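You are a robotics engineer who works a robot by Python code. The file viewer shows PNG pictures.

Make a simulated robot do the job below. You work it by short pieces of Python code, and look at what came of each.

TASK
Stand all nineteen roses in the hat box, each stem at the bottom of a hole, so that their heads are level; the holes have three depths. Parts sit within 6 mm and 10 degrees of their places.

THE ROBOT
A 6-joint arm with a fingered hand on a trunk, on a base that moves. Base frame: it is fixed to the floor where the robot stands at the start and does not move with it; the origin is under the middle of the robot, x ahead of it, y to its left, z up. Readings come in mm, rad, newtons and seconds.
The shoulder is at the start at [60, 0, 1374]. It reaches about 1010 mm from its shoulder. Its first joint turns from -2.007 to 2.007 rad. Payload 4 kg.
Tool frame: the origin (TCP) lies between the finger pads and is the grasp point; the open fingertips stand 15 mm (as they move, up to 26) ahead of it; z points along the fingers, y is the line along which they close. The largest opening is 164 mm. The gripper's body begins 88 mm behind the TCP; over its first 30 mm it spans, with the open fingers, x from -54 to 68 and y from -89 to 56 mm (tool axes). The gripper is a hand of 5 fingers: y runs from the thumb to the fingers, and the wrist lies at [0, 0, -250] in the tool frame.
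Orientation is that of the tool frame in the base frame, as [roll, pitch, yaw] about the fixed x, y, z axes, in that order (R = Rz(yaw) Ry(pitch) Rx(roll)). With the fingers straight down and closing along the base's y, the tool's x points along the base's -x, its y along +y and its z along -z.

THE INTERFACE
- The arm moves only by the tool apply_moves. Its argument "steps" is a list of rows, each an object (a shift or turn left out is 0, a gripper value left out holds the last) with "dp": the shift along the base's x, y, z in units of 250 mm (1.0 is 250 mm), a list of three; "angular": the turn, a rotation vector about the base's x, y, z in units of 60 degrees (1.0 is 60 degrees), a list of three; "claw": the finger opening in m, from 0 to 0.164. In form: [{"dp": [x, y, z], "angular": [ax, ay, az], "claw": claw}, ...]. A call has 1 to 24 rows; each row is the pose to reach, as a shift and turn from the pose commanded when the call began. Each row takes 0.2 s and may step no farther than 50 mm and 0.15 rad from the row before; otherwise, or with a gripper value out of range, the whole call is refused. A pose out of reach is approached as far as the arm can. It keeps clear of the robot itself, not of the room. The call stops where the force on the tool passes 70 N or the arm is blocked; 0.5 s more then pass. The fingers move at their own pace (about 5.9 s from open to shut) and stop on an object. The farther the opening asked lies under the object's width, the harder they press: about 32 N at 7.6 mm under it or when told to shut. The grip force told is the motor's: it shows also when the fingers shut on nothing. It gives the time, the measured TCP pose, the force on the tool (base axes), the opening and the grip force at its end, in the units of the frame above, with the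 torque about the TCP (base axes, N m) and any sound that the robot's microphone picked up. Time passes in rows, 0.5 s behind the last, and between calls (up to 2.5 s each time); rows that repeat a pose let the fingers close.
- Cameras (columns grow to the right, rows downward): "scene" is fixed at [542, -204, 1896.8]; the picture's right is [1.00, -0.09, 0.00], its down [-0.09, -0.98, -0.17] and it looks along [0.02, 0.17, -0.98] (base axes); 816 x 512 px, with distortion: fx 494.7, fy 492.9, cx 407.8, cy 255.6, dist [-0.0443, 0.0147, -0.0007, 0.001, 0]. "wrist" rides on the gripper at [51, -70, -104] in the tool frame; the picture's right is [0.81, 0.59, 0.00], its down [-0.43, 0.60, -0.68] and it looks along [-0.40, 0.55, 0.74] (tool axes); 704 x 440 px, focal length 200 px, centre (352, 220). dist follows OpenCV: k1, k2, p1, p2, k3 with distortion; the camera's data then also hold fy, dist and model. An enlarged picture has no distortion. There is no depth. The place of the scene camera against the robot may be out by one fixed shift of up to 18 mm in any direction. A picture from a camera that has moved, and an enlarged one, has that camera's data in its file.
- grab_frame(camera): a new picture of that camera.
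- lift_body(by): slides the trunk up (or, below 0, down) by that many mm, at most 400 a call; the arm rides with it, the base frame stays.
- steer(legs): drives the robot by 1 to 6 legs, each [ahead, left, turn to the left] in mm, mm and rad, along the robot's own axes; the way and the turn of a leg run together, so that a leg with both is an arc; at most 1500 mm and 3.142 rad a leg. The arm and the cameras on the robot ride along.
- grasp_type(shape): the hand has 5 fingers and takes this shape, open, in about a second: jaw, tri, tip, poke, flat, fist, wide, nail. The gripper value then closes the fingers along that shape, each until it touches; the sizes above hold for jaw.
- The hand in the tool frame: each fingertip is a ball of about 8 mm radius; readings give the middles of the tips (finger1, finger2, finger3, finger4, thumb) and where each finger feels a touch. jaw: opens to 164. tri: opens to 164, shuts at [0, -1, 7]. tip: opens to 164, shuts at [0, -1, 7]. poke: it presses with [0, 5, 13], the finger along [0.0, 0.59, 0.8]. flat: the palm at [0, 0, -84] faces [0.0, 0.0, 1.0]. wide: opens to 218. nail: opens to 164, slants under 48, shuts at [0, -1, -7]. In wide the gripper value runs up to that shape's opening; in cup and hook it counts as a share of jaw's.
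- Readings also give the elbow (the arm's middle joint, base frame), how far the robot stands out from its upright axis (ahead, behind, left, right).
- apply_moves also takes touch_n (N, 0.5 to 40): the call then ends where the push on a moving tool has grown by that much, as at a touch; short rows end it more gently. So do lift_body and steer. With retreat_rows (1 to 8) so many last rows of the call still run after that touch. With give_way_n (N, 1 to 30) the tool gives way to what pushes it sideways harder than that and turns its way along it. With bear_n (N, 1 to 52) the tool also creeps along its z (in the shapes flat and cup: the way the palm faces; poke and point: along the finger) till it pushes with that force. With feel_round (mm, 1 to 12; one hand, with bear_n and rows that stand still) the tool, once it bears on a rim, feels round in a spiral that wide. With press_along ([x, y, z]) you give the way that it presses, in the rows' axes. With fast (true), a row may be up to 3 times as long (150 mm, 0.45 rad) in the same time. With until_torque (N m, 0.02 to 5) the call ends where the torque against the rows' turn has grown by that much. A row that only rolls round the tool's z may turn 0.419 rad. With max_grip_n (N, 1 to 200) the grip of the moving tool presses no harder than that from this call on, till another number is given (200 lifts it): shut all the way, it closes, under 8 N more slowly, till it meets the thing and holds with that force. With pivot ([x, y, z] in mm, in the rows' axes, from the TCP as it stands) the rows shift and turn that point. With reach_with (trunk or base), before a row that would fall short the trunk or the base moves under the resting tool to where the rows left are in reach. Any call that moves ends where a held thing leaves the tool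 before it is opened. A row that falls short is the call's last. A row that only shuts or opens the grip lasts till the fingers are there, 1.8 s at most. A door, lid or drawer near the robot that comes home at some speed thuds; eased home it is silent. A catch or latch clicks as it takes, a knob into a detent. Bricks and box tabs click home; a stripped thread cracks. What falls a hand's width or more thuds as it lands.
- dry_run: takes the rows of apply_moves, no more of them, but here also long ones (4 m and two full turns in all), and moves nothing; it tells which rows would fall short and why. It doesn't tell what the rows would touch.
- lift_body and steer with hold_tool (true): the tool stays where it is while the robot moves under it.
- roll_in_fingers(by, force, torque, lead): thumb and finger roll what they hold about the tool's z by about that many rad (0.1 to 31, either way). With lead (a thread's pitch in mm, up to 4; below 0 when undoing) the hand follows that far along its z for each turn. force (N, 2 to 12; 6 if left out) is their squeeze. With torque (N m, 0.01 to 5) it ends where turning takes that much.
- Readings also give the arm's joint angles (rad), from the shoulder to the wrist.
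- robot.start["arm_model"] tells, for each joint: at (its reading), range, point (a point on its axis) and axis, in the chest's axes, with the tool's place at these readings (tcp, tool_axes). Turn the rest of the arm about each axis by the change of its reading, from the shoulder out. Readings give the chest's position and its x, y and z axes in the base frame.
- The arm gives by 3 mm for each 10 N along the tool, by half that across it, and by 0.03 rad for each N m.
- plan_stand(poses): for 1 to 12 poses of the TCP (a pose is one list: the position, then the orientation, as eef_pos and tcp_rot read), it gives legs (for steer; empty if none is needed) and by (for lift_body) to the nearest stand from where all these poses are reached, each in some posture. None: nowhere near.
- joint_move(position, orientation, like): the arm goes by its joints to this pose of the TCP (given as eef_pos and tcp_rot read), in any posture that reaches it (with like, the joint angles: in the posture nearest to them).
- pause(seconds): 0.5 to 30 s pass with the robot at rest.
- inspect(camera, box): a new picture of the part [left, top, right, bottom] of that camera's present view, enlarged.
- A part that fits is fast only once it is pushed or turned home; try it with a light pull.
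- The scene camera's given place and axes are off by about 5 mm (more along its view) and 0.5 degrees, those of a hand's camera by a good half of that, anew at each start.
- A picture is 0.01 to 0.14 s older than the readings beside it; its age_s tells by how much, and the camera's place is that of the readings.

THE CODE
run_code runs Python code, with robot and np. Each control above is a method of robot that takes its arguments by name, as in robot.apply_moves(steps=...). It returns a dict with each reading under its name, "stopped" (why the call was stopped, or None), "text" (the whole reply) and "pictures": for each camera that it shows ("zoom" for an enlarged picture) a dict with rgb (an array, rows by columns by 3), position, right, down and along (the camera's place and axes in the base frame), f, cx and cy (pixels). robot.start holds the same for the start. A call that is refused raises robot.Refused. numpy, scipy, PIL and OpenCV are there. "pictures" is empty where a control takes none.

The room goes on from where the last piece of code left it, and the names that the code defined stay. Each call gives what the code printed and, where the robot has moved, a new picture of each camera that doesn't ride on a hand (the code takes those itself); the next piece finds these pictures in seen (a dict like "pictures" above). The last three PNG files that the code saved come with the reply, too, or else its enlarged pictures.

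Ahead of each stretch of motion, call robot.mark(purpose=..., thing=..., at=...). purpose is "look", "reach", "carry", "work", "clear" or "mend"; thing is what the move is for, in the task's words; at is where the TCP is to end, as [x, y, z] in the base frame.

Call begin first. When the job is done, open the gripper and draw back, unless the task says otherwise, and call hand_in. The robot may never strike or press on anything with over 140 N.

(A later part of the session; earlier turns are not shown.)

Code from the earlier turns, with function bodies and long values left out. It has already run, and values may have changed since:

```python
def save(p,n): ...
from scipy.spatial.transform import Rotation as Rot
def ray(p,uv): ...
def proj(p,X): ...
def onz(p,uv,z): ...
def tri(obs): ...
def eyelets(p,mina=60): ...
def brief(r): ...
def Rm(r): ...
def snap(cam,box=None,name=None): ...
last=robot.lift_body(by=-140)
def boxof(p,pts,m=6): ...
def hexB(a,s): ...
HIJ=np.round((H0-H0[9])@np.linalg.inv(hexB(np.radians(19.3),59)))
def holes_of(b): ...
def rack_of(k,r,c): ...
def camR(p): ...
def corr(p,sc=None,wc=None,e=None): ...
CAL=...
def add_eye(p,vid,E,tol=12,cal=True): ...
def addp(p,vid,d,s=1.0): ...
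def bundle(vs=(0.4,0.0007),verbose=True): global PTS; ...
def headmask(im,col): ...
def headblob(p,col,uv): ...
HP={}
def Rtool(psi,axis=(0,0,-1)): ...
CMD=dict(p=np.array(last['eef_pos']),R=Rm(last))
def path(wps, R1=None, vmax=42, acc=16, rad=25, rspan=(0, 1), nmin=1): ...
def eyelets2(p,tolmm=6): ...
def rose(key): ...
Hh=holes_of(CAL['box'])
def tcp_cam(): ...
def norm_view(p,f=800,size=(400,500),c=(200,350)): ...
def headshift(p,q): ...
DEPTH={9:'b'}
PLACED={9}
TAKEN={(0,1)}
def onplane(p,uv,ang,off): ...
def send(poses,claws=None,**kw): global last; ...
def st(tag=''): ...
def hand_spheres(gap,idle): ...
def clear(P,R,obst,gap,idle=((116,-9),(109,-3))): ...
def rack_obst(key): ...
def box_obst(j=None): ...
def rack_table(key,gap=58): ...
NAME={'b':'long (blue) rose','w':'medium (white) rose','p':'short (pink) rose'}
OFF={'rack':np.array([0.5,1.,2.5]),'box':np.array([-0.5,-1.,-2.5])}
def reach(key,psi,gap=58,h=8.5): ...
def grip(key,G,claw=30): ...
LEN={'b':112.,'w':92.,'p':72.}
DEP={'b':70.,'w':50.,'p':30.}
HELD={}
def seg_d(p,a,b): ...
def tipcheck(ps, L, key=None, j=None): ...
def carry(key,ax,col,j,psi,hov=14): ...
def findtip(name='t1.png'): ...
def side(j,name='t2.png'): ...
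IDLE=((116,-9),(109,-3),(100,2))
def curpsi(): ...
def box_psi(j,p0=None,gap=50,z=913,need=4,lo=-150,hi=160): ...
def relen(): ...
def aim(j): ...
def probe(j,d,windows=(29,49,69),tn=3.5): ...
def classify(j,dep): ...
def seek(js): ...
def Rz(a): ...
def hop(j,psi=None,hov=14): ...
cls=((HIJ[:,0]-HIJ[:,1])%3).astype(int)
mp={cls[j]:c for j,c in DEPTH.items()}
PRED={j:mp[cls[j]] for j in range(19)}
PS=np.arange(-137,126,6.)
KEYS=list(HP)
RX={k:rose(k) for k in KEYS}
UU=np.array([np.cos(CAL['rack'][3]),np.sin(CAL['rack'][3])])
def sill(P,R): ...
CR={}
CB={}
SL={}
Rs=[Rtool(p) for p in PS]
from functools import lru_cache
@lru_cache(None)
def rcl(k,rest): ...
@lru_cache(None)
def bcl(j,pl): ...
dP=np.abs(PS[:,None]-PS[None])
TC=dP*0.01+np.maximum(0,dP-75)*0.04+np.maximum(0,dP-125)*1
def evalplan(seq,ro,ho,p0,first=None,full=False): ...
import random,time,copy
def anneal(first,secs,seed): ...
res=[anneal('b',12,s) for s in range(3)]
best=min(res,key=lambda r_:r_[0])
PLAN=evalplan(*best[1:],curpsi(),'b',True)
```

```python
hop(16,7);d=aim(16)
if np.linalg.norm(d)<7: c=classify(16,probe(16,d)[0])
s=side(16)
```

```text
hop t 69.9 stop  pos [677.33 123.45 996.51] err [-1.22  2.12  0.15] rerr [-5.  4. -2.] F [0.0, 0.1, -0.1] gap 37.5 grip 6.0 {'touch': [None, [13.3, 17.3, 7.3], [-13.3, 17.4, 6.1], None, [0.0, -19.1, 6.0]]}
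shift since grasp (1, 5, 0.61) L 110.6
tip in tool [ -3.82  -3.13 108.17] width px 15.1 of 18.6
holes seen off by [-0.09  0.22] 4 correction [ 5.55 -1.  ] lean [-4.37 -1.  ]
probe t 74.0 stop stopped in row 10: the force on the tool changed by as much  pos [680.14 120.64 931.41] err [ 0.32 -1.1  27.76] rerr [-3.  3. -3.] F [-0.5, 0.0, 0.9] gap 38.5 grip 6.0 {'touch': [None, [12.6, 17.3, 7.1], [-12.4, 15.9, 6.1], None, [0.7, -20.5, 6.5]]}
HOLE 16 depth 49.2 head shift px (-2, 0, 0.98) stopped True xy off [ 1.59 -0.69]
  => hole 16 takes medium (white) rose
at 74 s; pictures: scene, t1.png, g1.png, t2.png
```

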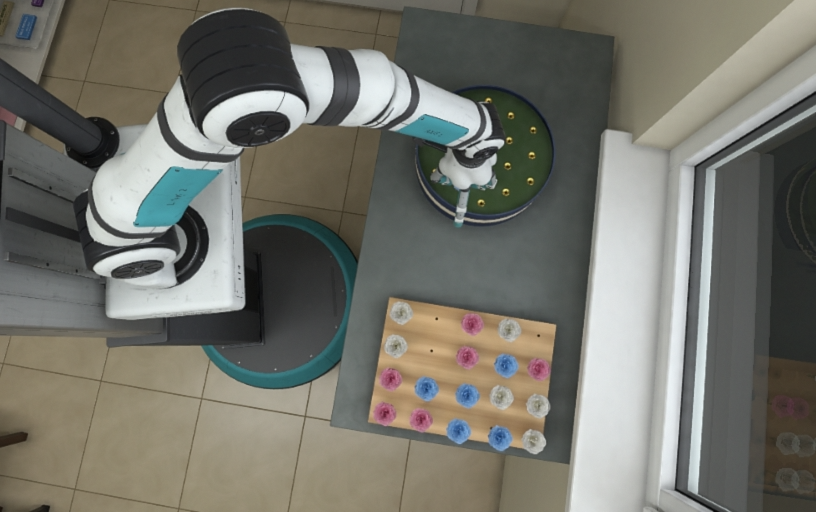

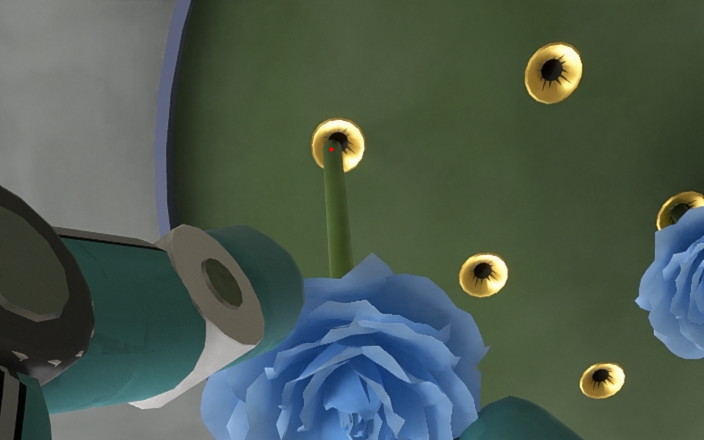

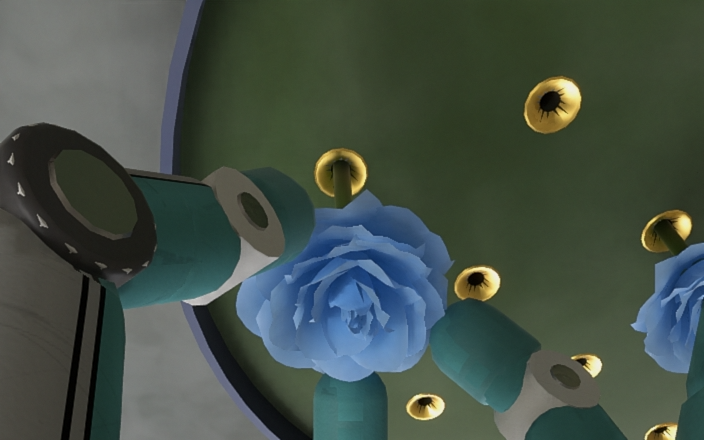

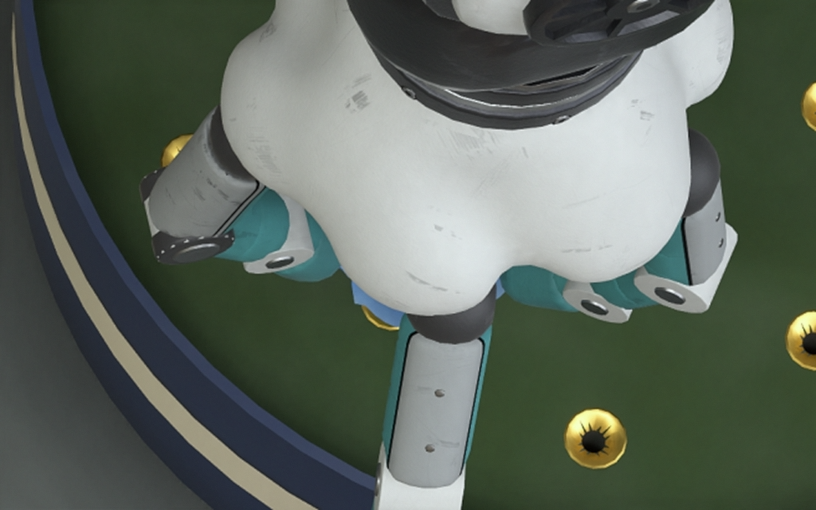

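```python
robot.mark(purpose='work',thing='long (blue) rose, feel the bottom of the hole',at=(CMD['p']-[0,0,3]).tolist())
P0=CMD['p'].copy();a=snap('wrist',[290,110,415,250])
send([(P0-[0.5,-0.3,1.2*(i+1)],CMD['R']) for i in range(7)],touch_n=6);st()
b=snap('wrist',[290,110,415,250],'g1.png');print(headshift(a,b),P0-CMD['p'])
```

```text
t 75.3 stop stopped in row 4: the force on the tool changed by as much a pos [679.97 120.77 931.31] err [ 0.34 -0.17  8.3 ] rerr [-3.  3. -3.] F [-0.3, -0.1, 2.9] gap 37.7 grip 5.9 {'touch': [None, [12.0, 17.3, 7.0], [-13.9, 16.2, 5.7], None, [0.8, -21.4, 7.2]]}
(-1, 0, 0.99) [ 0.16 -0.13  0.1 ]
at 75 s; pictures: scene, g1.png
```

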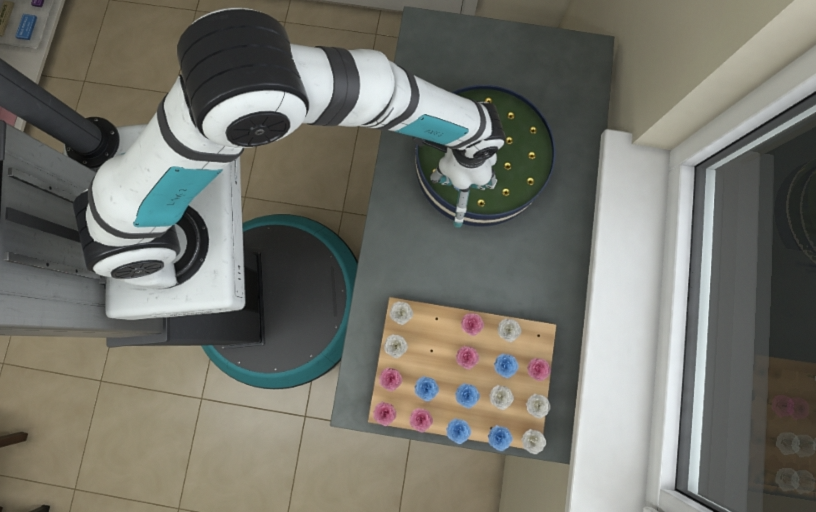

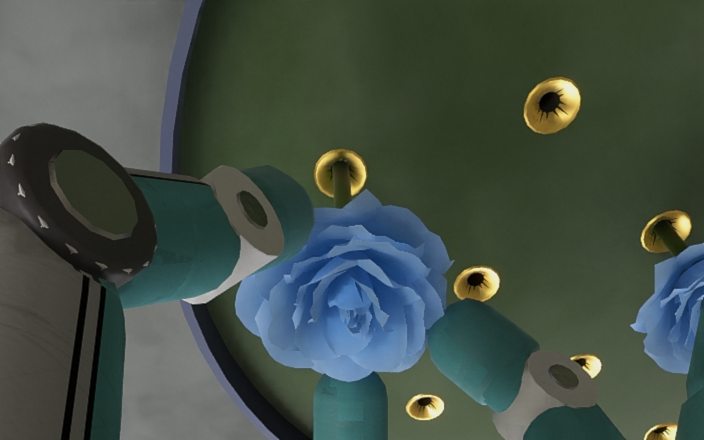

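```python
seek([18]);print(DEPTH)
```

```text
hole 18 psi 7 clear [57.5 41.1]
hop t 77.6 stop  pos [723.37  82.52 993.59] err [-0.6   0.51 -1.07] rerr [-3.  3. -1.] F [-0.3, -0.3, 0.8] gap 37.5 grip 6.1 {'touch': [None, [11.6, 16.7, 6.8], [-13.4, 16.1, 5.4], None, [-1.1, -21.0, 6.8]]}
shift since grasp (-4, 1, 0.57) L 110.6
tip in tool [ -5.13  -0.15 108.17] width px 18.2 of 18.6
holes seen off by [-1.76 -0.43] 4 correction [-3.06  0.07] lean [ 2.77 -0.8 ]
probe t 80.3 stop stopped in row 5: the force on the tool changed by as much a pos [722.57  81.36 951.9 ] err [ 0.32 -0.68 48.25] rerr [-2.  1. -1.] F [0.5, 0.5, 0.5] gap 37.9 grip 6.4 {'touch': [None, [13.4, 15.5, 6.2], [-13.2, 16.5, 6.6], None, [1.0, -19.9, 6.7]]}
HOLE 18 depth 28.8 head shift px (2, 0, 0.98) stopped True xy off [-1.39 -0.66]
  => hole 18 takes short (pink) rose
{9: 'b', 12: 'p', 4: 'p', 6: 'w', 7: 'w', 11: 'p', 14: 'w', 16: 'w', 18: 'p'}
at 80 s; pictures: scene, t1.png, g1.png
```

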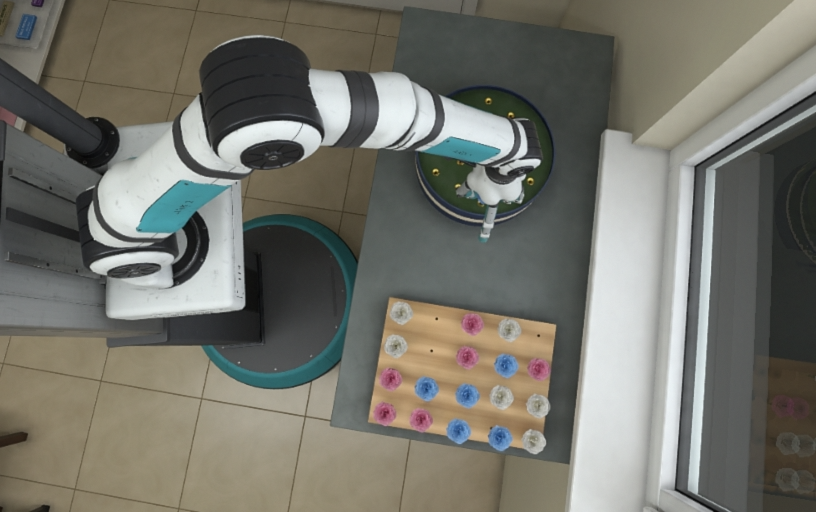

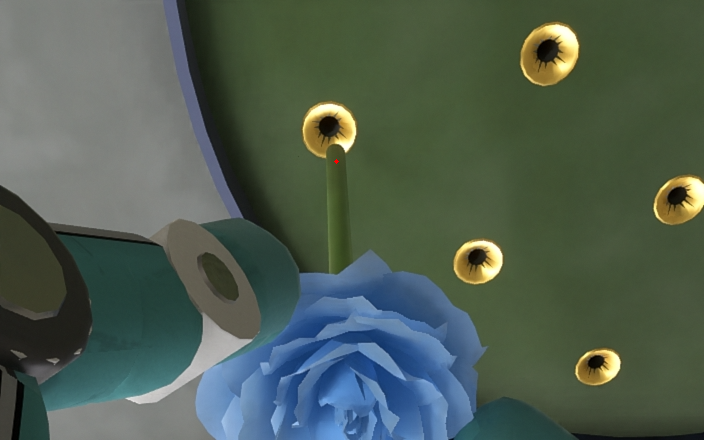

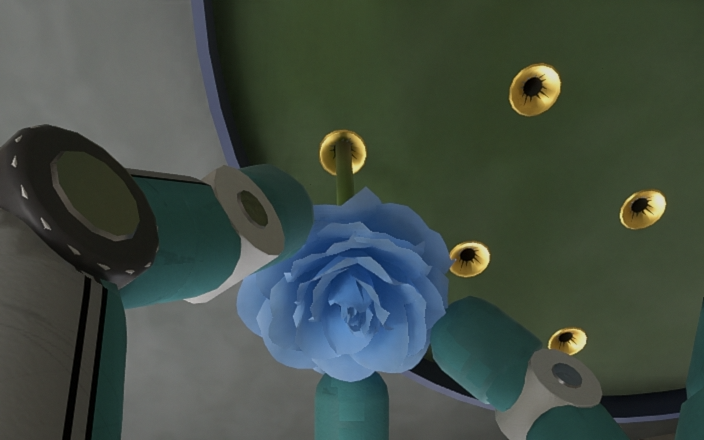

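```python
def relen(): pass
HELD['L']=111.8
print(seek([17,15,10]));print(DEPTH)
```

```text
hole 17 psi 22 clear [54.2  7.8]
hop t 82.5 stop  pos [780.58 101.04 993.68] err [-0.14 -0.64 -2.2 ] rerr [-4. -1.  0.] F [-0.4, -0.4, 0.5] gap 36.3 grip 6.3 {'touch': [None, [12.1, 16.3, 7.7], [-12.6, 16.9, 6.6], None, [-1.1, -21.1, 7.3]]}
tip in tool [ -4.45  -2.35 109.4 ] width px 14.4 of 18.6
holes seen off by [-0.14 -1.76] 3 correction [ 1.88 -0.52] lean [-1.8   0.28]
probe t 88.2 stop stopped in row 17: the force on the tool changed by as much  pos [780.51 101.93 912.02] err [-0.68  1.21  7.14] rerr [-6.  4. -3.] F [0.4, -0.8, 1.1] gap 36.8 grip 6.1 {'touch': [None, [12.7, 16.7, 7.1], [-12.2, 17.1, 7.3], None, [-0.1, -20.8, 7.2]]}
HOLE 17 depth 69.9 head shift px (1, -1, 0.97) stopped True xy off [-0.21  0.24]
  => hole 17 takes long (blue) rose
17
{9: 'b', 12: 'p', 4: 'p', 6: 'w', 7: 'w', 11: 'p', 14: 'w', 16: 'w', 18: 'p', 17: 'b'}
at 88 s; pictures: scene, t1.png, g1.png, t2.png
```

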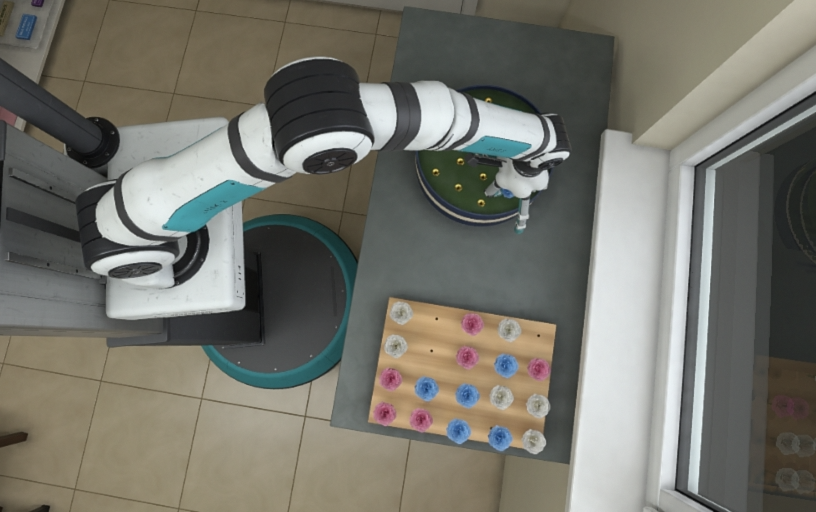

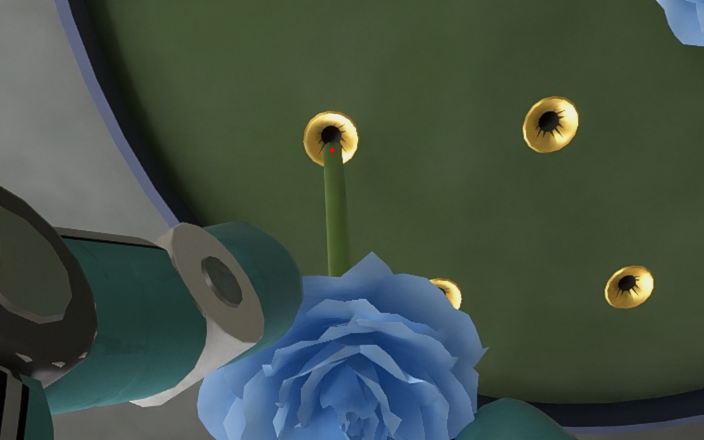

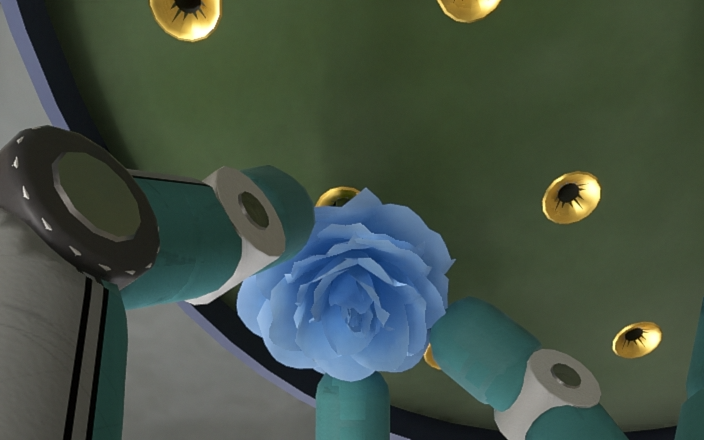

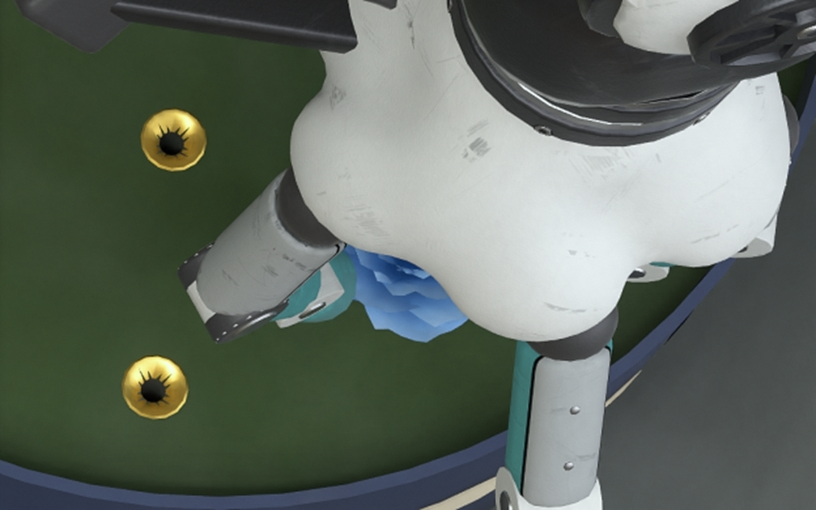

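```python
def release(j,gap=50):
    robot.mark(purpose='clear',thing=NAME[HELD['col']],at=(CMD['p']+[0,0,60]).tolist())
    send([(CMD['p'],CMD['R'])],gap);st('release');PLACED.add(j);print(last['fingertips'])
release(17)
@lru_cache(None)
def rcl(k,rest):
    c=np.min([CR[k][o] for o in rest]+[np.c_[SL[k],SL[k]]],axis=0);return c,np.maximum(0,8-c[:,0])**2*0.2+np.maximum(0,11-c[:,1])**2*0.2
def evalseq(seq,p0,full=False):
    rest=set(KEYS)-TAKEN;pl=set(PLACED);stages=[];pen=0
    for k,j in seq:
        rest.discard(k)
        if j not in DEPTH and any(LEN[RX[o][2]]>LEN[RX[k][2]] for o in rest): pen+=30
        stages.append((k,)+rcl(k,frozenset(rest&CR[k].keys())));stages.append((j,)+bcl(j,frozenset(pl&CB[j].keys())));pl.add(j)
    v=np.abs(PS-p0)*0.012+np.maximum(0,np.abs(PS-p0)-90)*0.1+stages[0][2];bk=[]
    for s in stages[1:]:
        M=v[:,None]+TC
        if full: bk.append(M.argmin(0))
        v=M.min(0)+s[2]
    if not full: return v.min()+pen
    i=int(v.argmin());idx=[i]
    for b in bk[::-1]: i=int(b[i]);idx.append(i)
    return [(s[0],float(PS[i]),s[1][i].round(1)) for s,i in zip(stages,idx[::-1])]
def replan(guess,secs=10,n=3):
    global PLAN
    lab={**guess,**DEPTH};p0=curpsi();out=[]
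    def mk(ro,ho):
        it={c:iter(v) for c,v in ho.items()};return [(k,next(it[RX[k][2]])) for k in ro]
    for seed in range(n):
        rnd=random.Random(seed);ro=sorted(set(KEYS)-TAKEN,key=lambda k:-LEN[RX[k][2]]);ho={c:[j for j in range(19) if lab[j]==c and j not in PLACED] for c in 'bwp'}
        cur=evalseq(mk(ro,ho),p0);best=(cur,mk(ro,ho));t0=time.time()
        while time.time()-t0<secs:
            T=4*(0.02)**((time.time()-t0)/secs);r2=list(ro);h2={c:list(v) for c,v in ho.items()};l=rnd.choice([r2,h2[rnd.choice('bwp')]])
            if len(l)<2: continue
            a,b=rnd.sample(range(len(l)),2)
            if rnd.random()<0.5: l[a],l[b]=l[b],l[a]
            else: l.insert(a,l.pop(b))
            e=evalseq(mk(r2,h2),p0)
            if e<cur or rnd.random()<np.exp((cur-e)/T):
                cur,ro,ho=e,r2,h2
                if e<best[0]: best=(e,mk(ro,ho))
        out.append(best)
    print([round(float(o[0]),1) for o in out]);P=evalseq(min(out)[1],p0,True);PLAN=list(zip(P[::2],P[1::2]))
    for a,b in PLAN: print(RX[a[0]][2],a,'->',b,'' if b[0] in DEPTH else '?')
replan({15:'w',10:'b',5:'b',2:'p',0:'b',1:'b',3:'w',8:'b',13:'p'},15)
```

```text
release t 89.7 stop  pos [780.57 102.01 911.72] err [ 0.06  0.08 -0.31] rerr [-6.  2. -3.] F [0.13, 0.02, 0.59] gap 48.9 grip 0.1 {}
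[[110.9, -37.0, -8.6], [20.2, 27.1, 6.8], [-19.7, 26.4, 7.8], [-111.0, -36.6, -8.8], [-0.1, -33.3, 6.6]]
[10.1, 10.0, 10.0]
b ((2, 2), 19.0, array([ 9.4, 17.8])) -> (5, 1.0, array([47.6, 24.4])) ?
b ((3, 3), -17.0, array([10.6, 14.7])) -> (8, -23.0, array([36.7, 99. ])) ?
w ((0, 0), -23.0, array([19.1, 23.5])) -> (16, -23.0, array([36.7, 13.4])) 
b ((3, 2), -23.0, array([26.4, 37.2])) -> (0, -23.0, array([47.6, 21.7])) ?
w ((0, 3), -23.0, array([12.8, 14.4])) -> (6, -35.0, array([ 3.4, 13. ])) 
p ((0, 2), -35.0, array([11.4, 23.4])) -> (4, -35.0, array([3.2, 8.3])) 
b ((2, 1), -47.0, array([25.3, 27.1])) -> (10, -47.0, array([18.8, 13.4])) ?
w ((3, 4), -47.0, array([30.6, 14.4])) -> (14, -47.0, array([3.2, 8.7])) 
p ((3, 1), -59.0, array([22.9, 18. ])) -> (12, -95.0, array([3.2, 8.3])) 
w ((1, 0), -101.0, array([16.4, 41.7])) -> (7, -101.0, array([-0.1,  3. ])) 
b ((1, 3), -107.0, array([12.4, 37.3])) -> (1, -107.0, array([ 3.2, 15.7])) ?
w ((2, 3), -107.0, array([30.8, 14.2])) -> (15, -65.0, array([-0. ,  2.6])) ?
p ((1, 2), -59.0, array([70.1, 21.2])) -> (18, 13.0, array([ 3.2, 14.9])) 
w ((2, 4), 19.0, array([15.7, 33.3])) -> (3, 25.0, array([ 3.2, 15. ])) ?
p ((2, 0), 19.0, array([29. , 13.8])) -> (11, 19.0, array([-0.1,  2.6])) 
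p ((3, 0), 19.0, array([311.4, 311.4])) -> (13, 19.0, array([-0.1, 42.9])) ?
p ((1, 4), -41.0, array([27.6, 27.6])) -> (2, -101.0, array([-0.1,  3. ])) ?
at 90 s; pictures: scene
```

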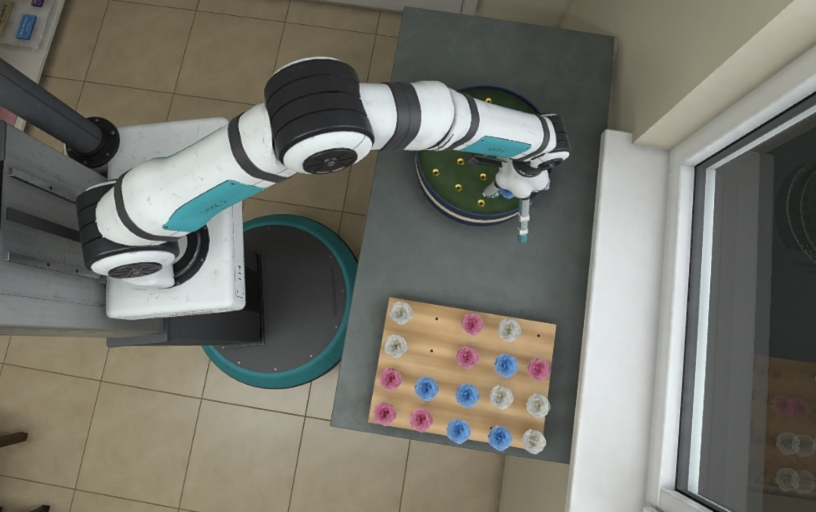

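```python
def reach(key,psi,gap=56,h=8.5):
    X,ax,col=rose(key);G=X-ax*h;P0=CMD['p'].copy()
    print('clearance',np.round(clear(G,Rtool(psi,ax),rack_obst(key),gap),1))
    robot.mark(purpose='reach',thing=NAME[col],at=G.tolist())
    top=max([o[2] for o in rack_obst(key)]+[X[2]])
    Gc=G+OFF['rack']
    ps=path([P0+[0,0,70],Gc-ax*(top+82-G[2]),Gc],Rtool(psi,ax),rad=32,acc=8,rspan=(0.08,0.88))
    send(ps,[None]*3+[gap]*(len(ps)-3));st('reach')
    print('  off goal',CMD['p']-G)
    return G,ax,col
def rack_psi(key,p0):
    X,ax,_=rose(key);O=rack_obst(key);best=None
    for psi in np.arange(-137,126,3.):
        R=Rtool(psi,ax);c=clear(X-ax*8.5,R,O,56);s=min(c[0],9)+min(c[1],12,sill(X-ax*8.5,R))-abs(psi-p0)*0.04
        if best is None or s>best[0]: best=(s,psi)
    return best[1]
def fetch(key,j,pr=None,pb=None):
    pr=rack_psi(key,curpsi()) if pr is None else pr
    pb=box_psi(j,pr) if pb is None else pb
    G,ax,col=reach(key,pr)
    if np.linalg.norm(CMD['p']-G)>6 or last['stopped'] or 'touch' in last: snap('wrist',[250,90,455,300],'d1.png');raise RuntimeError('reach')
    grip(key,G);HELD['ref']=snap('wrist',[250,90,455,300],'d1.png')
    if not(34<last['finger_gap']<42) or sum(t is not None for t in last.get('touch',[]))!=3: raise RuntimeError('grip')
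    dz=CMD['p'][2]-G[2]
    carry(key,ax,col,j,pb);HELD['L']=LEN[col]-0.3+dz
    return aim(j)
d=fetch((2,2),15)
if np.linalg.norm(d)<7 and not last['stopped']: c=classify(15,probe(15,d)[0])
```

```text
hole 15 psi 52 clear [ 4.8 14. ]
clearance [ 9.2 20.8]
reach t 94.2 stop  pos [ 646.88 -314.6   905.68] err [-0.02  0.23 -0.8 ] rerr [ 3.  1. -2.] F [0.0, -0.3, -0.4] gap 54.1 grip 0.0 {}
  off goal [0.48 1.23 1.7 ]
grip t 95.0 stop  pos [ 646.6  -315.84  904.67] err [ 0.2  -0.02  0.68] rerr [ 3.  1. -2.] F [0.5, -0.2, 0.0] gap 34.6 grip 5.8 {'touch': [None, [11.9, 17.9, 7.8], [-11.5, 16.8, 7.0], None, [1.8, -21.1, 8.4]]}
[[112.3, -38.1, -11.4], [15.4, 22.5, 8.4], [-15.6, 22.7, 7.3], [-113.4, -37.0, -11.2], [0.1, -26.5, 8.5]]
rows 17 way clear 12.8 place clear [ 4.7 14. ]
carry t 99.4 stop  pos [837.63 119.19 994.01] err [ 0.65 -1.17  0.43] rerr [-3.  2. -3.] F [0.8, -0.1, -0.3] gap 35.9 grip 6.0 {'touch': [None, [11.9, 18.3, 6.8], [-12.1, 18.6, 6.3], None, [0.5, -20.1, 6.7]]}
tip in tool [ -0.13  -0.47 109.98] width px 13.6 of 18.5
holes seen off by [-1.11 -2.67] 2 correction [-0.83  0.26] lean [0.12 0.57]
probe t 104.8 stop stopped in row 16: the force on the tool changed by as much  pos [837.92 119.02 912.47] err [ 1.12 -0.43  7.01] rerr [-1.  2. -2.] F [0.1, -0.9, 2.2] gap 37.5 grip 5.7 {'touch': [None, [12.4, 18.3, 6.5], [-12.0, 17.1, 5.5], None, [2.1, -20.1, 7.5]]}
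HOLE 15 depth 70.0 head shift px (0, 2, 0.97) stopped True xy off [ 0.44 -2.33]
  => hole 15 takes long (blue) rose
at 105 s; pictures: scene, d1.png, t1.png, g1.png
```

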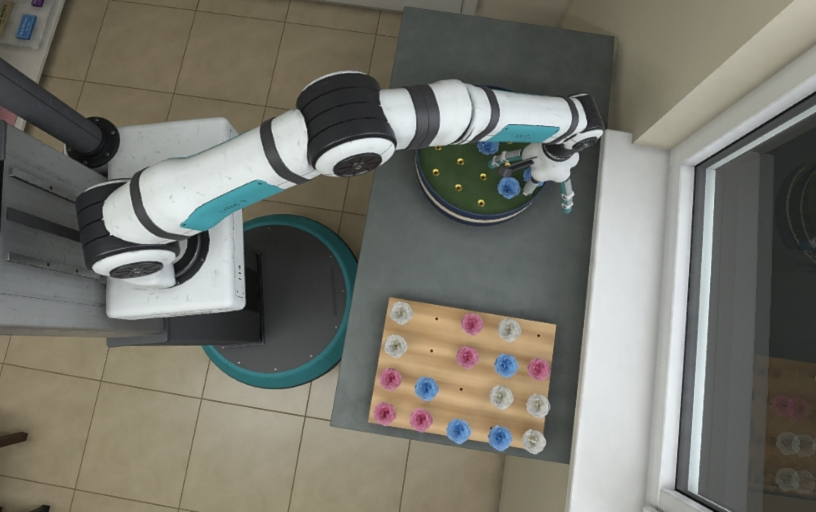

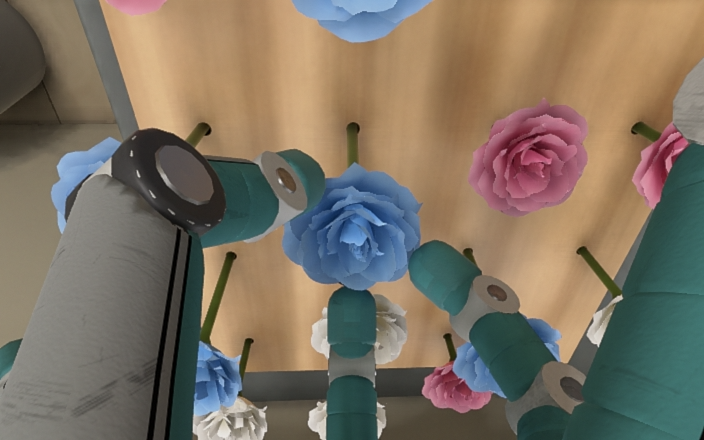

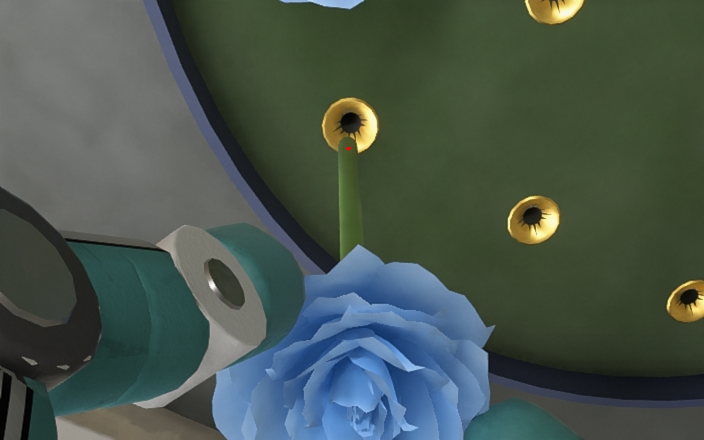

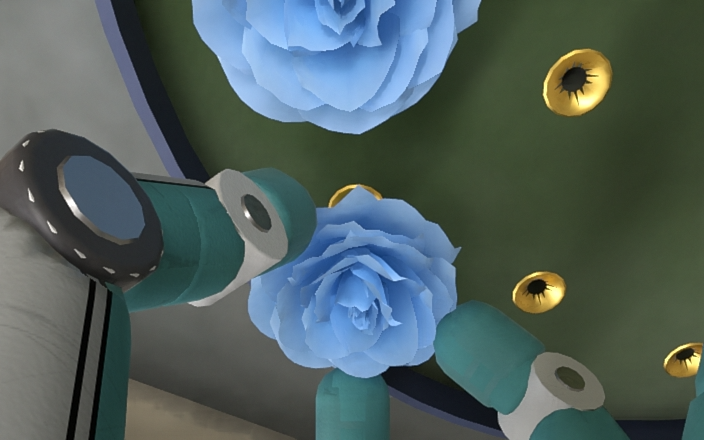

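```python
release(15)
d=fetch((1,3),10)
if np.linalg.norm(d)<7 and not last['stopped']: c=classify(10,probe(10,d)[0])
```

```text
release t 106.3 stop  pos [836.39 118.85 912.67] err [-1.53 -0.18  0.19] rerr [-3.  4. -2.] F [0.28, -0.04, 0.96] gap 48.9 grip 0.1 {}
[[110.5, -36.5, -8.7], [19.9, 27.2, 7.4], [-20.4, 26.1, 6.7], [-111.1, -36.7, -8.9], [0.0, -32.5, 7.5]]
hole 10 psi 40 clear [8.9 8.2]
clearance [ 9.4 12.5]
reach t 110.6 stop  pos [ 729.3  -263.18  905.28] err [-1.    0.51 -1.21] rerr [-2.  6.  1.] F [-0.4, 0.0, 1.2] gap 52.9 grip 0.1 {}
  off goal [-0.5   1.51  1.29]
grip t 111.5 stop  pos [ 731.53 -264.77  904.75] err [ 1.72 -0.09  0.76] rerr [-3.  3.  4.] F [-0.9, 0.0, -0.7] gap 35.3 grip 6.0 {'touch': [None, [12.0, 18.4, 7.5], [-11.6, 16.7, 7.1], None, [0.6, -20.5, 7.2]]}
[[112.5, -35.5, -11.1], [16.2, 22.9, 7.1], [-16.6, 22.2, 7.6], [-111.4, -36.4, -11.2], [0.6, -27.9, 6.7]]
rows 18 way clear 16.9 place clear [ 8.8 10.1]
carry t 116.3 stop  pos [847.03 179.99 993.46] err [-1.29  0.64 -0.12] rerr [-2.  2.  2.] F [0.2, 0.1, -0.6] gap 35.7 grip 4.6 {'touch': [None, [13.2, 18.7, 6.5], [-11.4, 17.3, 7.1], None, [0.6, -20.2, 7.3]]}
tip in tool [ -0.06  -2.55 110.06] width px 11.2 of 18.5
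holes seen off by [ 0.16 -1.38] 2 correction [4.08 0.85] lean [-2.21 -1.18]
probe t 120.4 stop stopped in row 11: the force on the tool changed by as much  pos [849.94 178.91 932.74] err [ 0.38 -1.1  27.2 ] rerr [-2.  9.  2.] F [-0.7, -0.1, 2.3] gap 35.5 grip 5.9 {'touch': [None, [13.3, 18.1, 6.8], [-12.3, 18.4, 7.0], None, [1.5, -20.4, 6.7]]}
HOLE 10 depth 49.8 head shift px (2, 1, 0.97) stopped True xy off [ 1.12 -1.44]
  => hole 10 takes medium (white) rose
at 120 s; pictures: scene, d1.png, t1.png, g1.png
```

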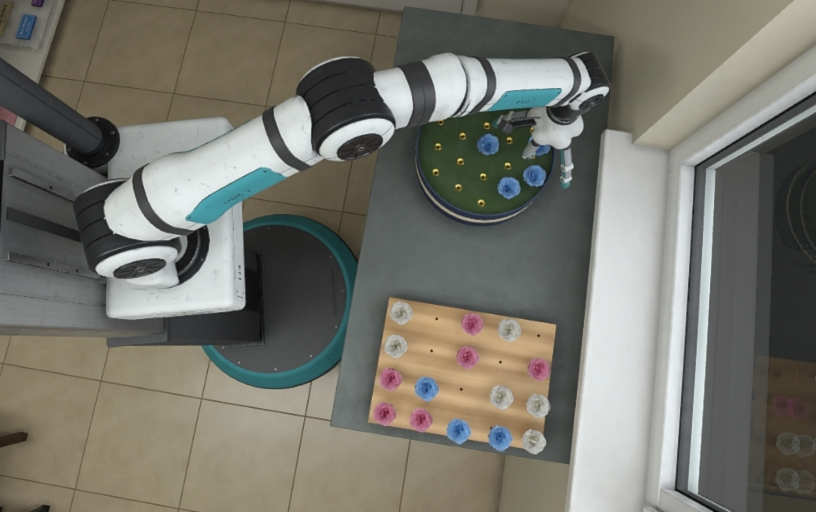

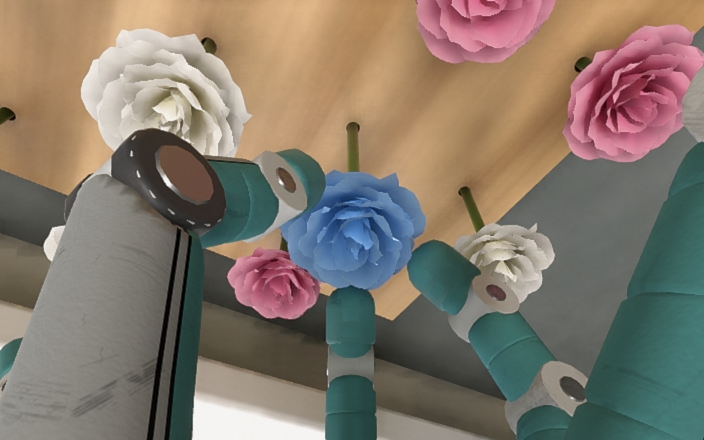

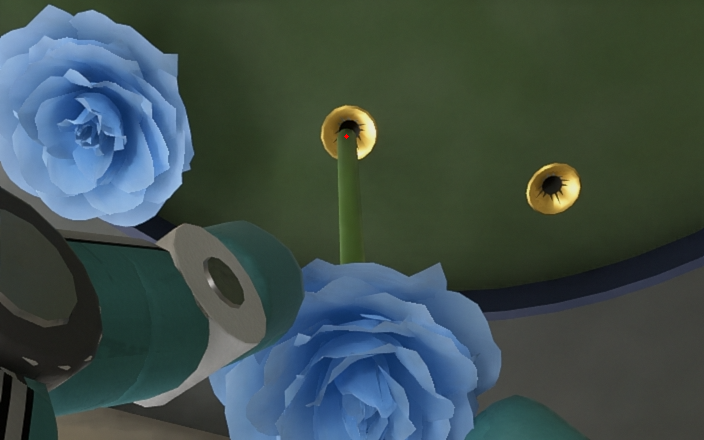

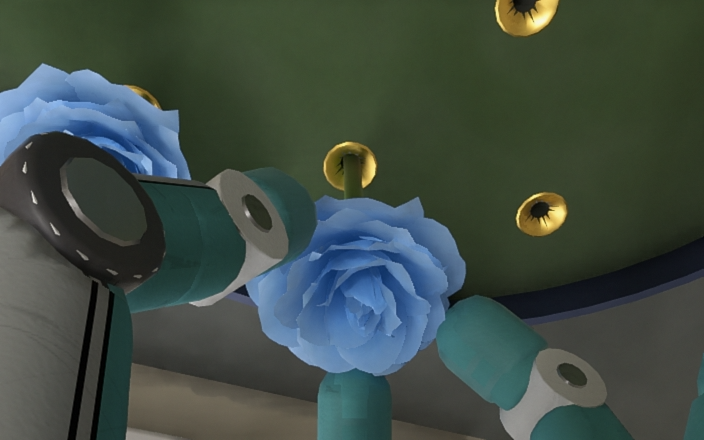

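```python
OFF['rack']=np.array([0.3,0.,1.3]);OFF['box']=np.array([0.,-1.5,-1.5])
def grip(key,G,claw=30):
    rows=[]
    if np.linalg.norm(CMD['p']-G)>2.6: rows=[(G,CMD['R'])]
    P=rows[0][0] if rows else CMD['p']
    send(rows+[(P,CMD['R'])],claw,max_grip_n=6);st('grip')
    TAKEN.add(key)
print(seek([5,2,0]));print(DEPTH)
```

```text
hole 5 psi 40 clear [48.4 35.9]
hop t 122.8 stop  pos [861.9  241.4  995.37] err [ 1.74  2.06 -1.16] rerr [ 0.  5. -1.] F [-0.2, -0.8, -0.1] gap 37.2 grip 4.5 {'touch': [None, [11.3, 18.0, 6.9], [-13.1, 17.6, 7.1], None, [1.2, -20.1, 7.2]]}
tip in tool [  2.    -2.14 110.06] width px 13.8 of 18.5
holes seen off by [-0.33  0.4 ] 2 correction [-0.13 -2.65] lean [-1.78  0.78]
probe t 126.0 stop stopped in row 7: the force on the tool changed by as much a pos [858.84 237.77 952.13] err [-1.69 -1.53 46.59] rerr [0. 6. 0.] F [0.1, 0.5, 1.4] gap 36.4 grip 6.1 {'touch': [None, [13.8, 17.8, 6.6], [-12.1, 18.2, 5.4], None, [1.2, -20.2, 7.1]]}
HOLE 5 depth 30.4 head shift px (0, -1, 0.97) stopped True xy off [-1.32 -1.57]
  => hole 5 takes short (pink) rose
hole 2 psi 40 clear [30.8 25.6]
hop t 128.2 stop  pos [813.14 278.79 996.79] err [-1.6   0.13  0.25] rerr [ 0.  6. -2.] F [0.9, 0.0, 0.2] gap 36.4 grip 5.9 {'touch': [None, [12.7, 18.7, 7.3], [-12.1, 17.3, 6.3], None, [1.2, -21.1, 6.6]]}
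tip in tool [  0.35  -0.43 110.06] width px 16.9 of 18.5
holes seen off by [-0.5  -1.45] 2 correction [-0.45 -1.9 ] lean [1.8  1.04]
probe t 133.8 stop stopped in row 16: the force on the tool changed by as much  pos [815.62 277.28 912.57] err [ 1.67 -0.33  7.03] rerr [-2.  7.  2.] F [0.3, -0.5, 0.1] gap 36.6 grip 5.7 {'touch': [None, [12.7, 18.0, 6.8], [-12.2, 17.9, 7.8], None, [1.3, -20.1, 6.8]]}
HOLE 2 depth 70.0 head shift px (1, 2, 0.98) stopped True xy off [ 0.87 -1.37]
  => hole 2 takes long (blue) rose
2
{9: 'b', 12: 'p', 4: 'p', 6: 'w', 7: 'w', 11: 'p', 14: 'w', 16: 'w', 18: 'p', 17: 'b', 15: 'b', 10: 'w', 5: 'p', 2: 'b'}
at 134 s; pictures: scene, t1.png, g1.png, t2.png
```

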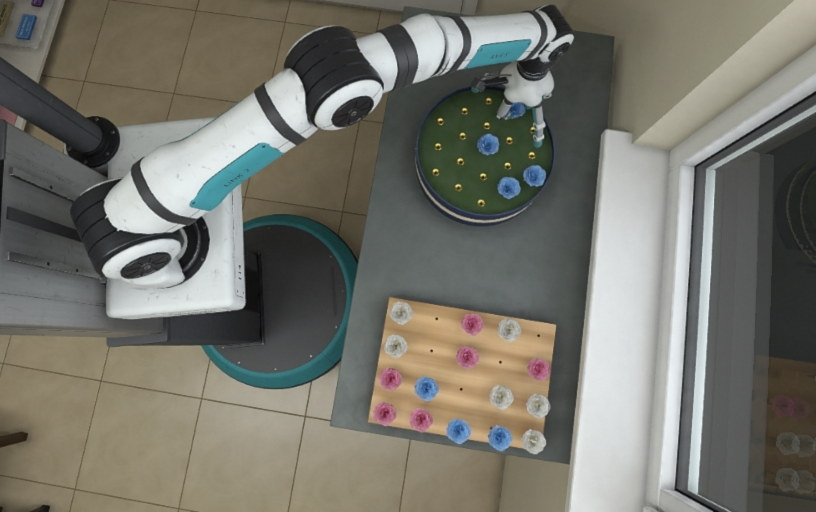

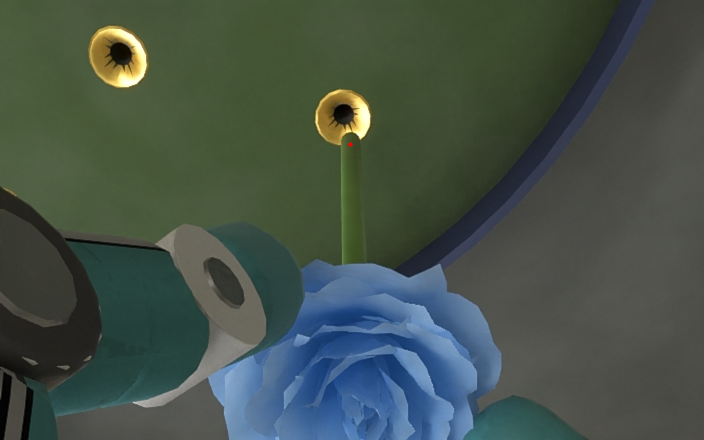

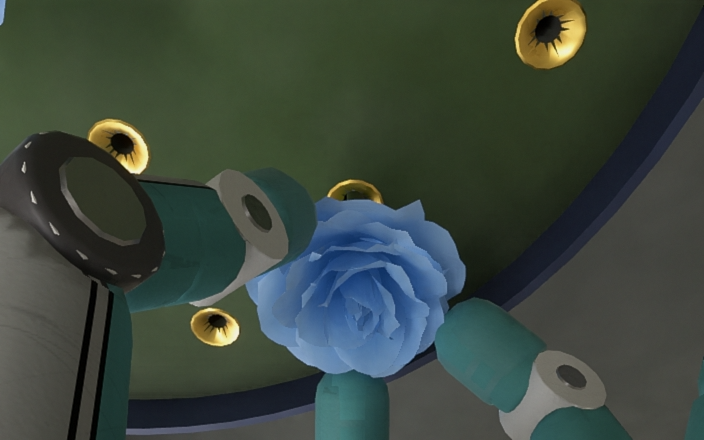

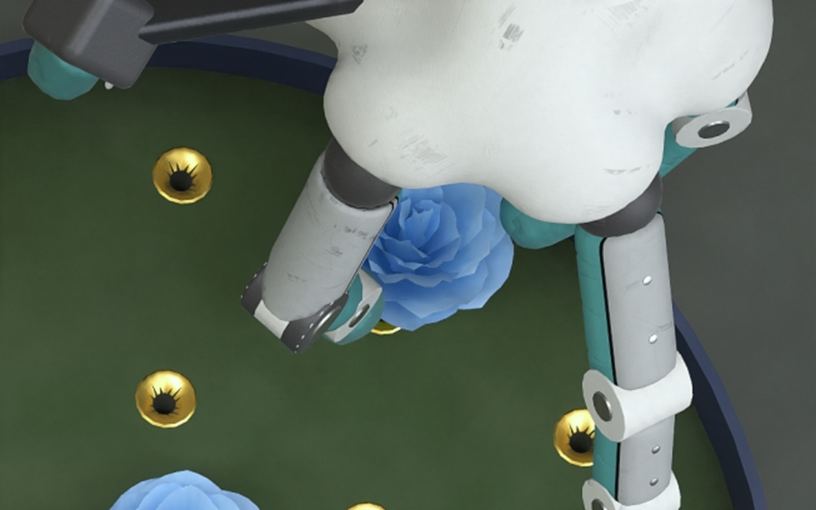

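```python
release(2)
replan({0:'b',1:'w',3:'b',8:'b',13:'p'},12)
```

```text
release t 135.4 stop  pos [815.62 277.35 912.47] err [ 0.    0.06 -0.1 ] rerr [-2.  7.  2.] F [-0.04, -0.09, 0.35] gap 51.1 grip 0.0 {}
[[112.1, -35.7, -10.1], [18.0, 26.5, 6.0], [-20.7, 27.0, 7.8], [-111.8, -36.4, -11.0], [0.1, -32.6, 6.1]]
[7.4, 7.4, 7.3]
w ((0, 3), 37.0, array([32. , 13.5])) -> (10, 31.0, array([14.9, 20.1])) 
p ((1, 4), 31.0, array([10.4, 13.3])) -> (12, 25.0, array([3.2, 9.8])) 
p ((0, 2), 25.0, array([24.2, 16.8])) -> (5, 25.0, array([18.9,  8.3])) 
b ((2, 1), 25.0, array([34.8, 12.1])) -> (0, 25.0, array([3.2, 8.3])) ?
b ((3, 2), 25.0, array([10.3, 46.2])) -> (3, 25.0, array([53.8, 51.6])) ?
w ((0, 0), 25.0, array([23. , 18.9])) -> (6, 25.0, array([3.2, 9.8])) 
w ((2, 4), 19.0, array([14.8, 13.1])) -> (16, -5.0, array([34.1, 16.3])) 
w ((1, 0), -35.0, array([17.3, 43.9])) -> (14, -47.0, array([3.2, 9.7])) 
w ((3, 4), -47.0, array([ 8.2, 30.2])) -> (7, -41.0, array([-0.1,  3. ])) 
p ((3, 1), -41.0, array([10.2, 37. ])) -> (4, -41.0, array([-0.1, 12. ])) 
b ((3, 3), -47.0, array([36.5, 24.6])) -> (8, -47.0, array([ 3.4, 15.7])) ?
w ((2, 3), -47.0, array([36.5, 83. ])) -> (1, -41.0, array([-0.1,  3. ])) ?
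p ((1, 2), -35.0, array([102. ,  52.1])) -> (18, 13.0, array([ 3.2, 14.9])) 
p ((3, 0), 13.0, array([ 8. , 45.8])) -> (11, 19.0, array([-0.1,  2.6])) 
p ((2, 0), 19.0, array([311.4, 311.4])) -> (13, 19.0, array([-0.1, 42.9])) ?
at 135 s; pictures: scene
```

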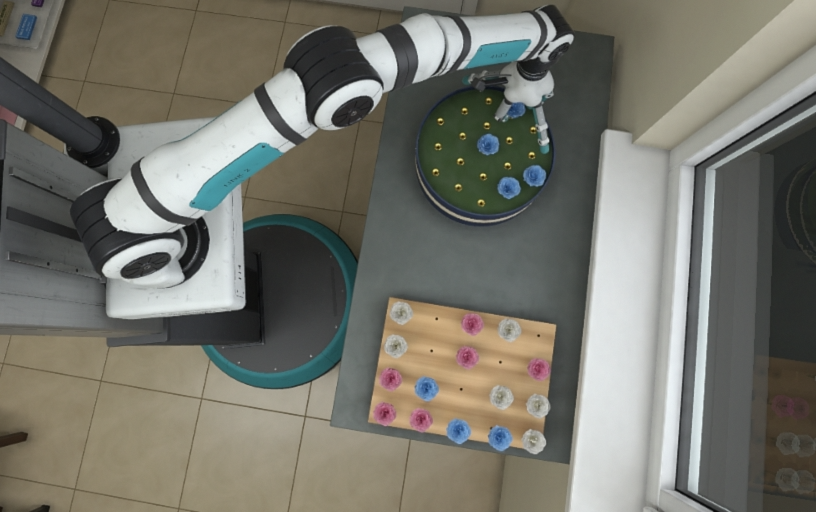

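```python
def do(key,j,pr=None,pb=None):
    d=fetch(key,j,pr,pb)
    if np.linalg.norm(d)>7 or last['stopped']: raise RuntimeError('aim')
    col=HELD['col']
    if j in DEPTH:
        assert DEPTH[j]==col
        dep,_=probe(j,d,windows=(DEP[col]-1,))
        ok=abs(dep-DEP[col])<2.6 and bool(last['stopped'])
    else:
        ok=classify(j,probe(j,d)[0])==col
    print('SEATED' if ok else 'NOT SEATED',j);return ok
ok=do((0,3),10,37,31)
```

```text
clearance [32.  13.5]
reach t 140.3 stop  pos [ 749.5  -193.71  885.29] err [ 0.21  0.98 -0.  ] rerr [ 1.  5. -4.] F [0.1, -0.5, 0.1] gap 57.1 grip 0.1 {}
  off goal [0.51 0.98 1.3 ]
grip t 141.4 stop  pos [ 749.5  -193.88  885.19] err [ 0.   -0.17 -0.1 ] rerr [ 1.  5. -4.] F [0.15, 0.24, -0.15] gap 41.0 grip 6.3 {'touch': [None, [14.7, 17.6, 5.3], [-12.5, 17.6, 5.6], None, [-1.2, -20.8, 5.7]]}
rows 16 way clear 15.2 place clear [14.9 25.5]
carry t 145.5 stop  pos [849.98 179.06 974.51] err [ 1.17  0.21 -0.07] rerr [ 1.  2. -2.] F [0.0, 0.0, -0.3] gap 40.2 grip 5.9 {'touch': [None, [14.1, 16.1, 5.4], [-11.9, 16.9, 6.4], None, [-0.5, -20.9, 6.5]]}
tip in tool [ 1.1  -3.22 90.5 ] width px 15.8 of 19.8
holes seen off by [-0.62 -1.07] 2 correction [1.68 0.8 ] lean [-3.16 -0.05]
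probe t 149.1 stop stopped in row 7: the force on the tool changed by as much a pos [846.96 179.24 913.68] err [-2.49 -0.58  7.7 ] rerr [-3.  4.  1.] F [0.0, 0.8, 1.1] gap 40.8 grip 5.7 {'touch': [None, [13.0, 16.3, 6.5], [-12.2, 16.2, 4.2], None, [-0.5, -21.0, 5.2]]}
HOLE 10 depth 49.3 head shift px (-3, 1, 0.96) stopped True xy off [-1.86 -1.1 ]
SEATED 10
at 149 s; pictures: scene, d1.png, t1.png, g1.png
```

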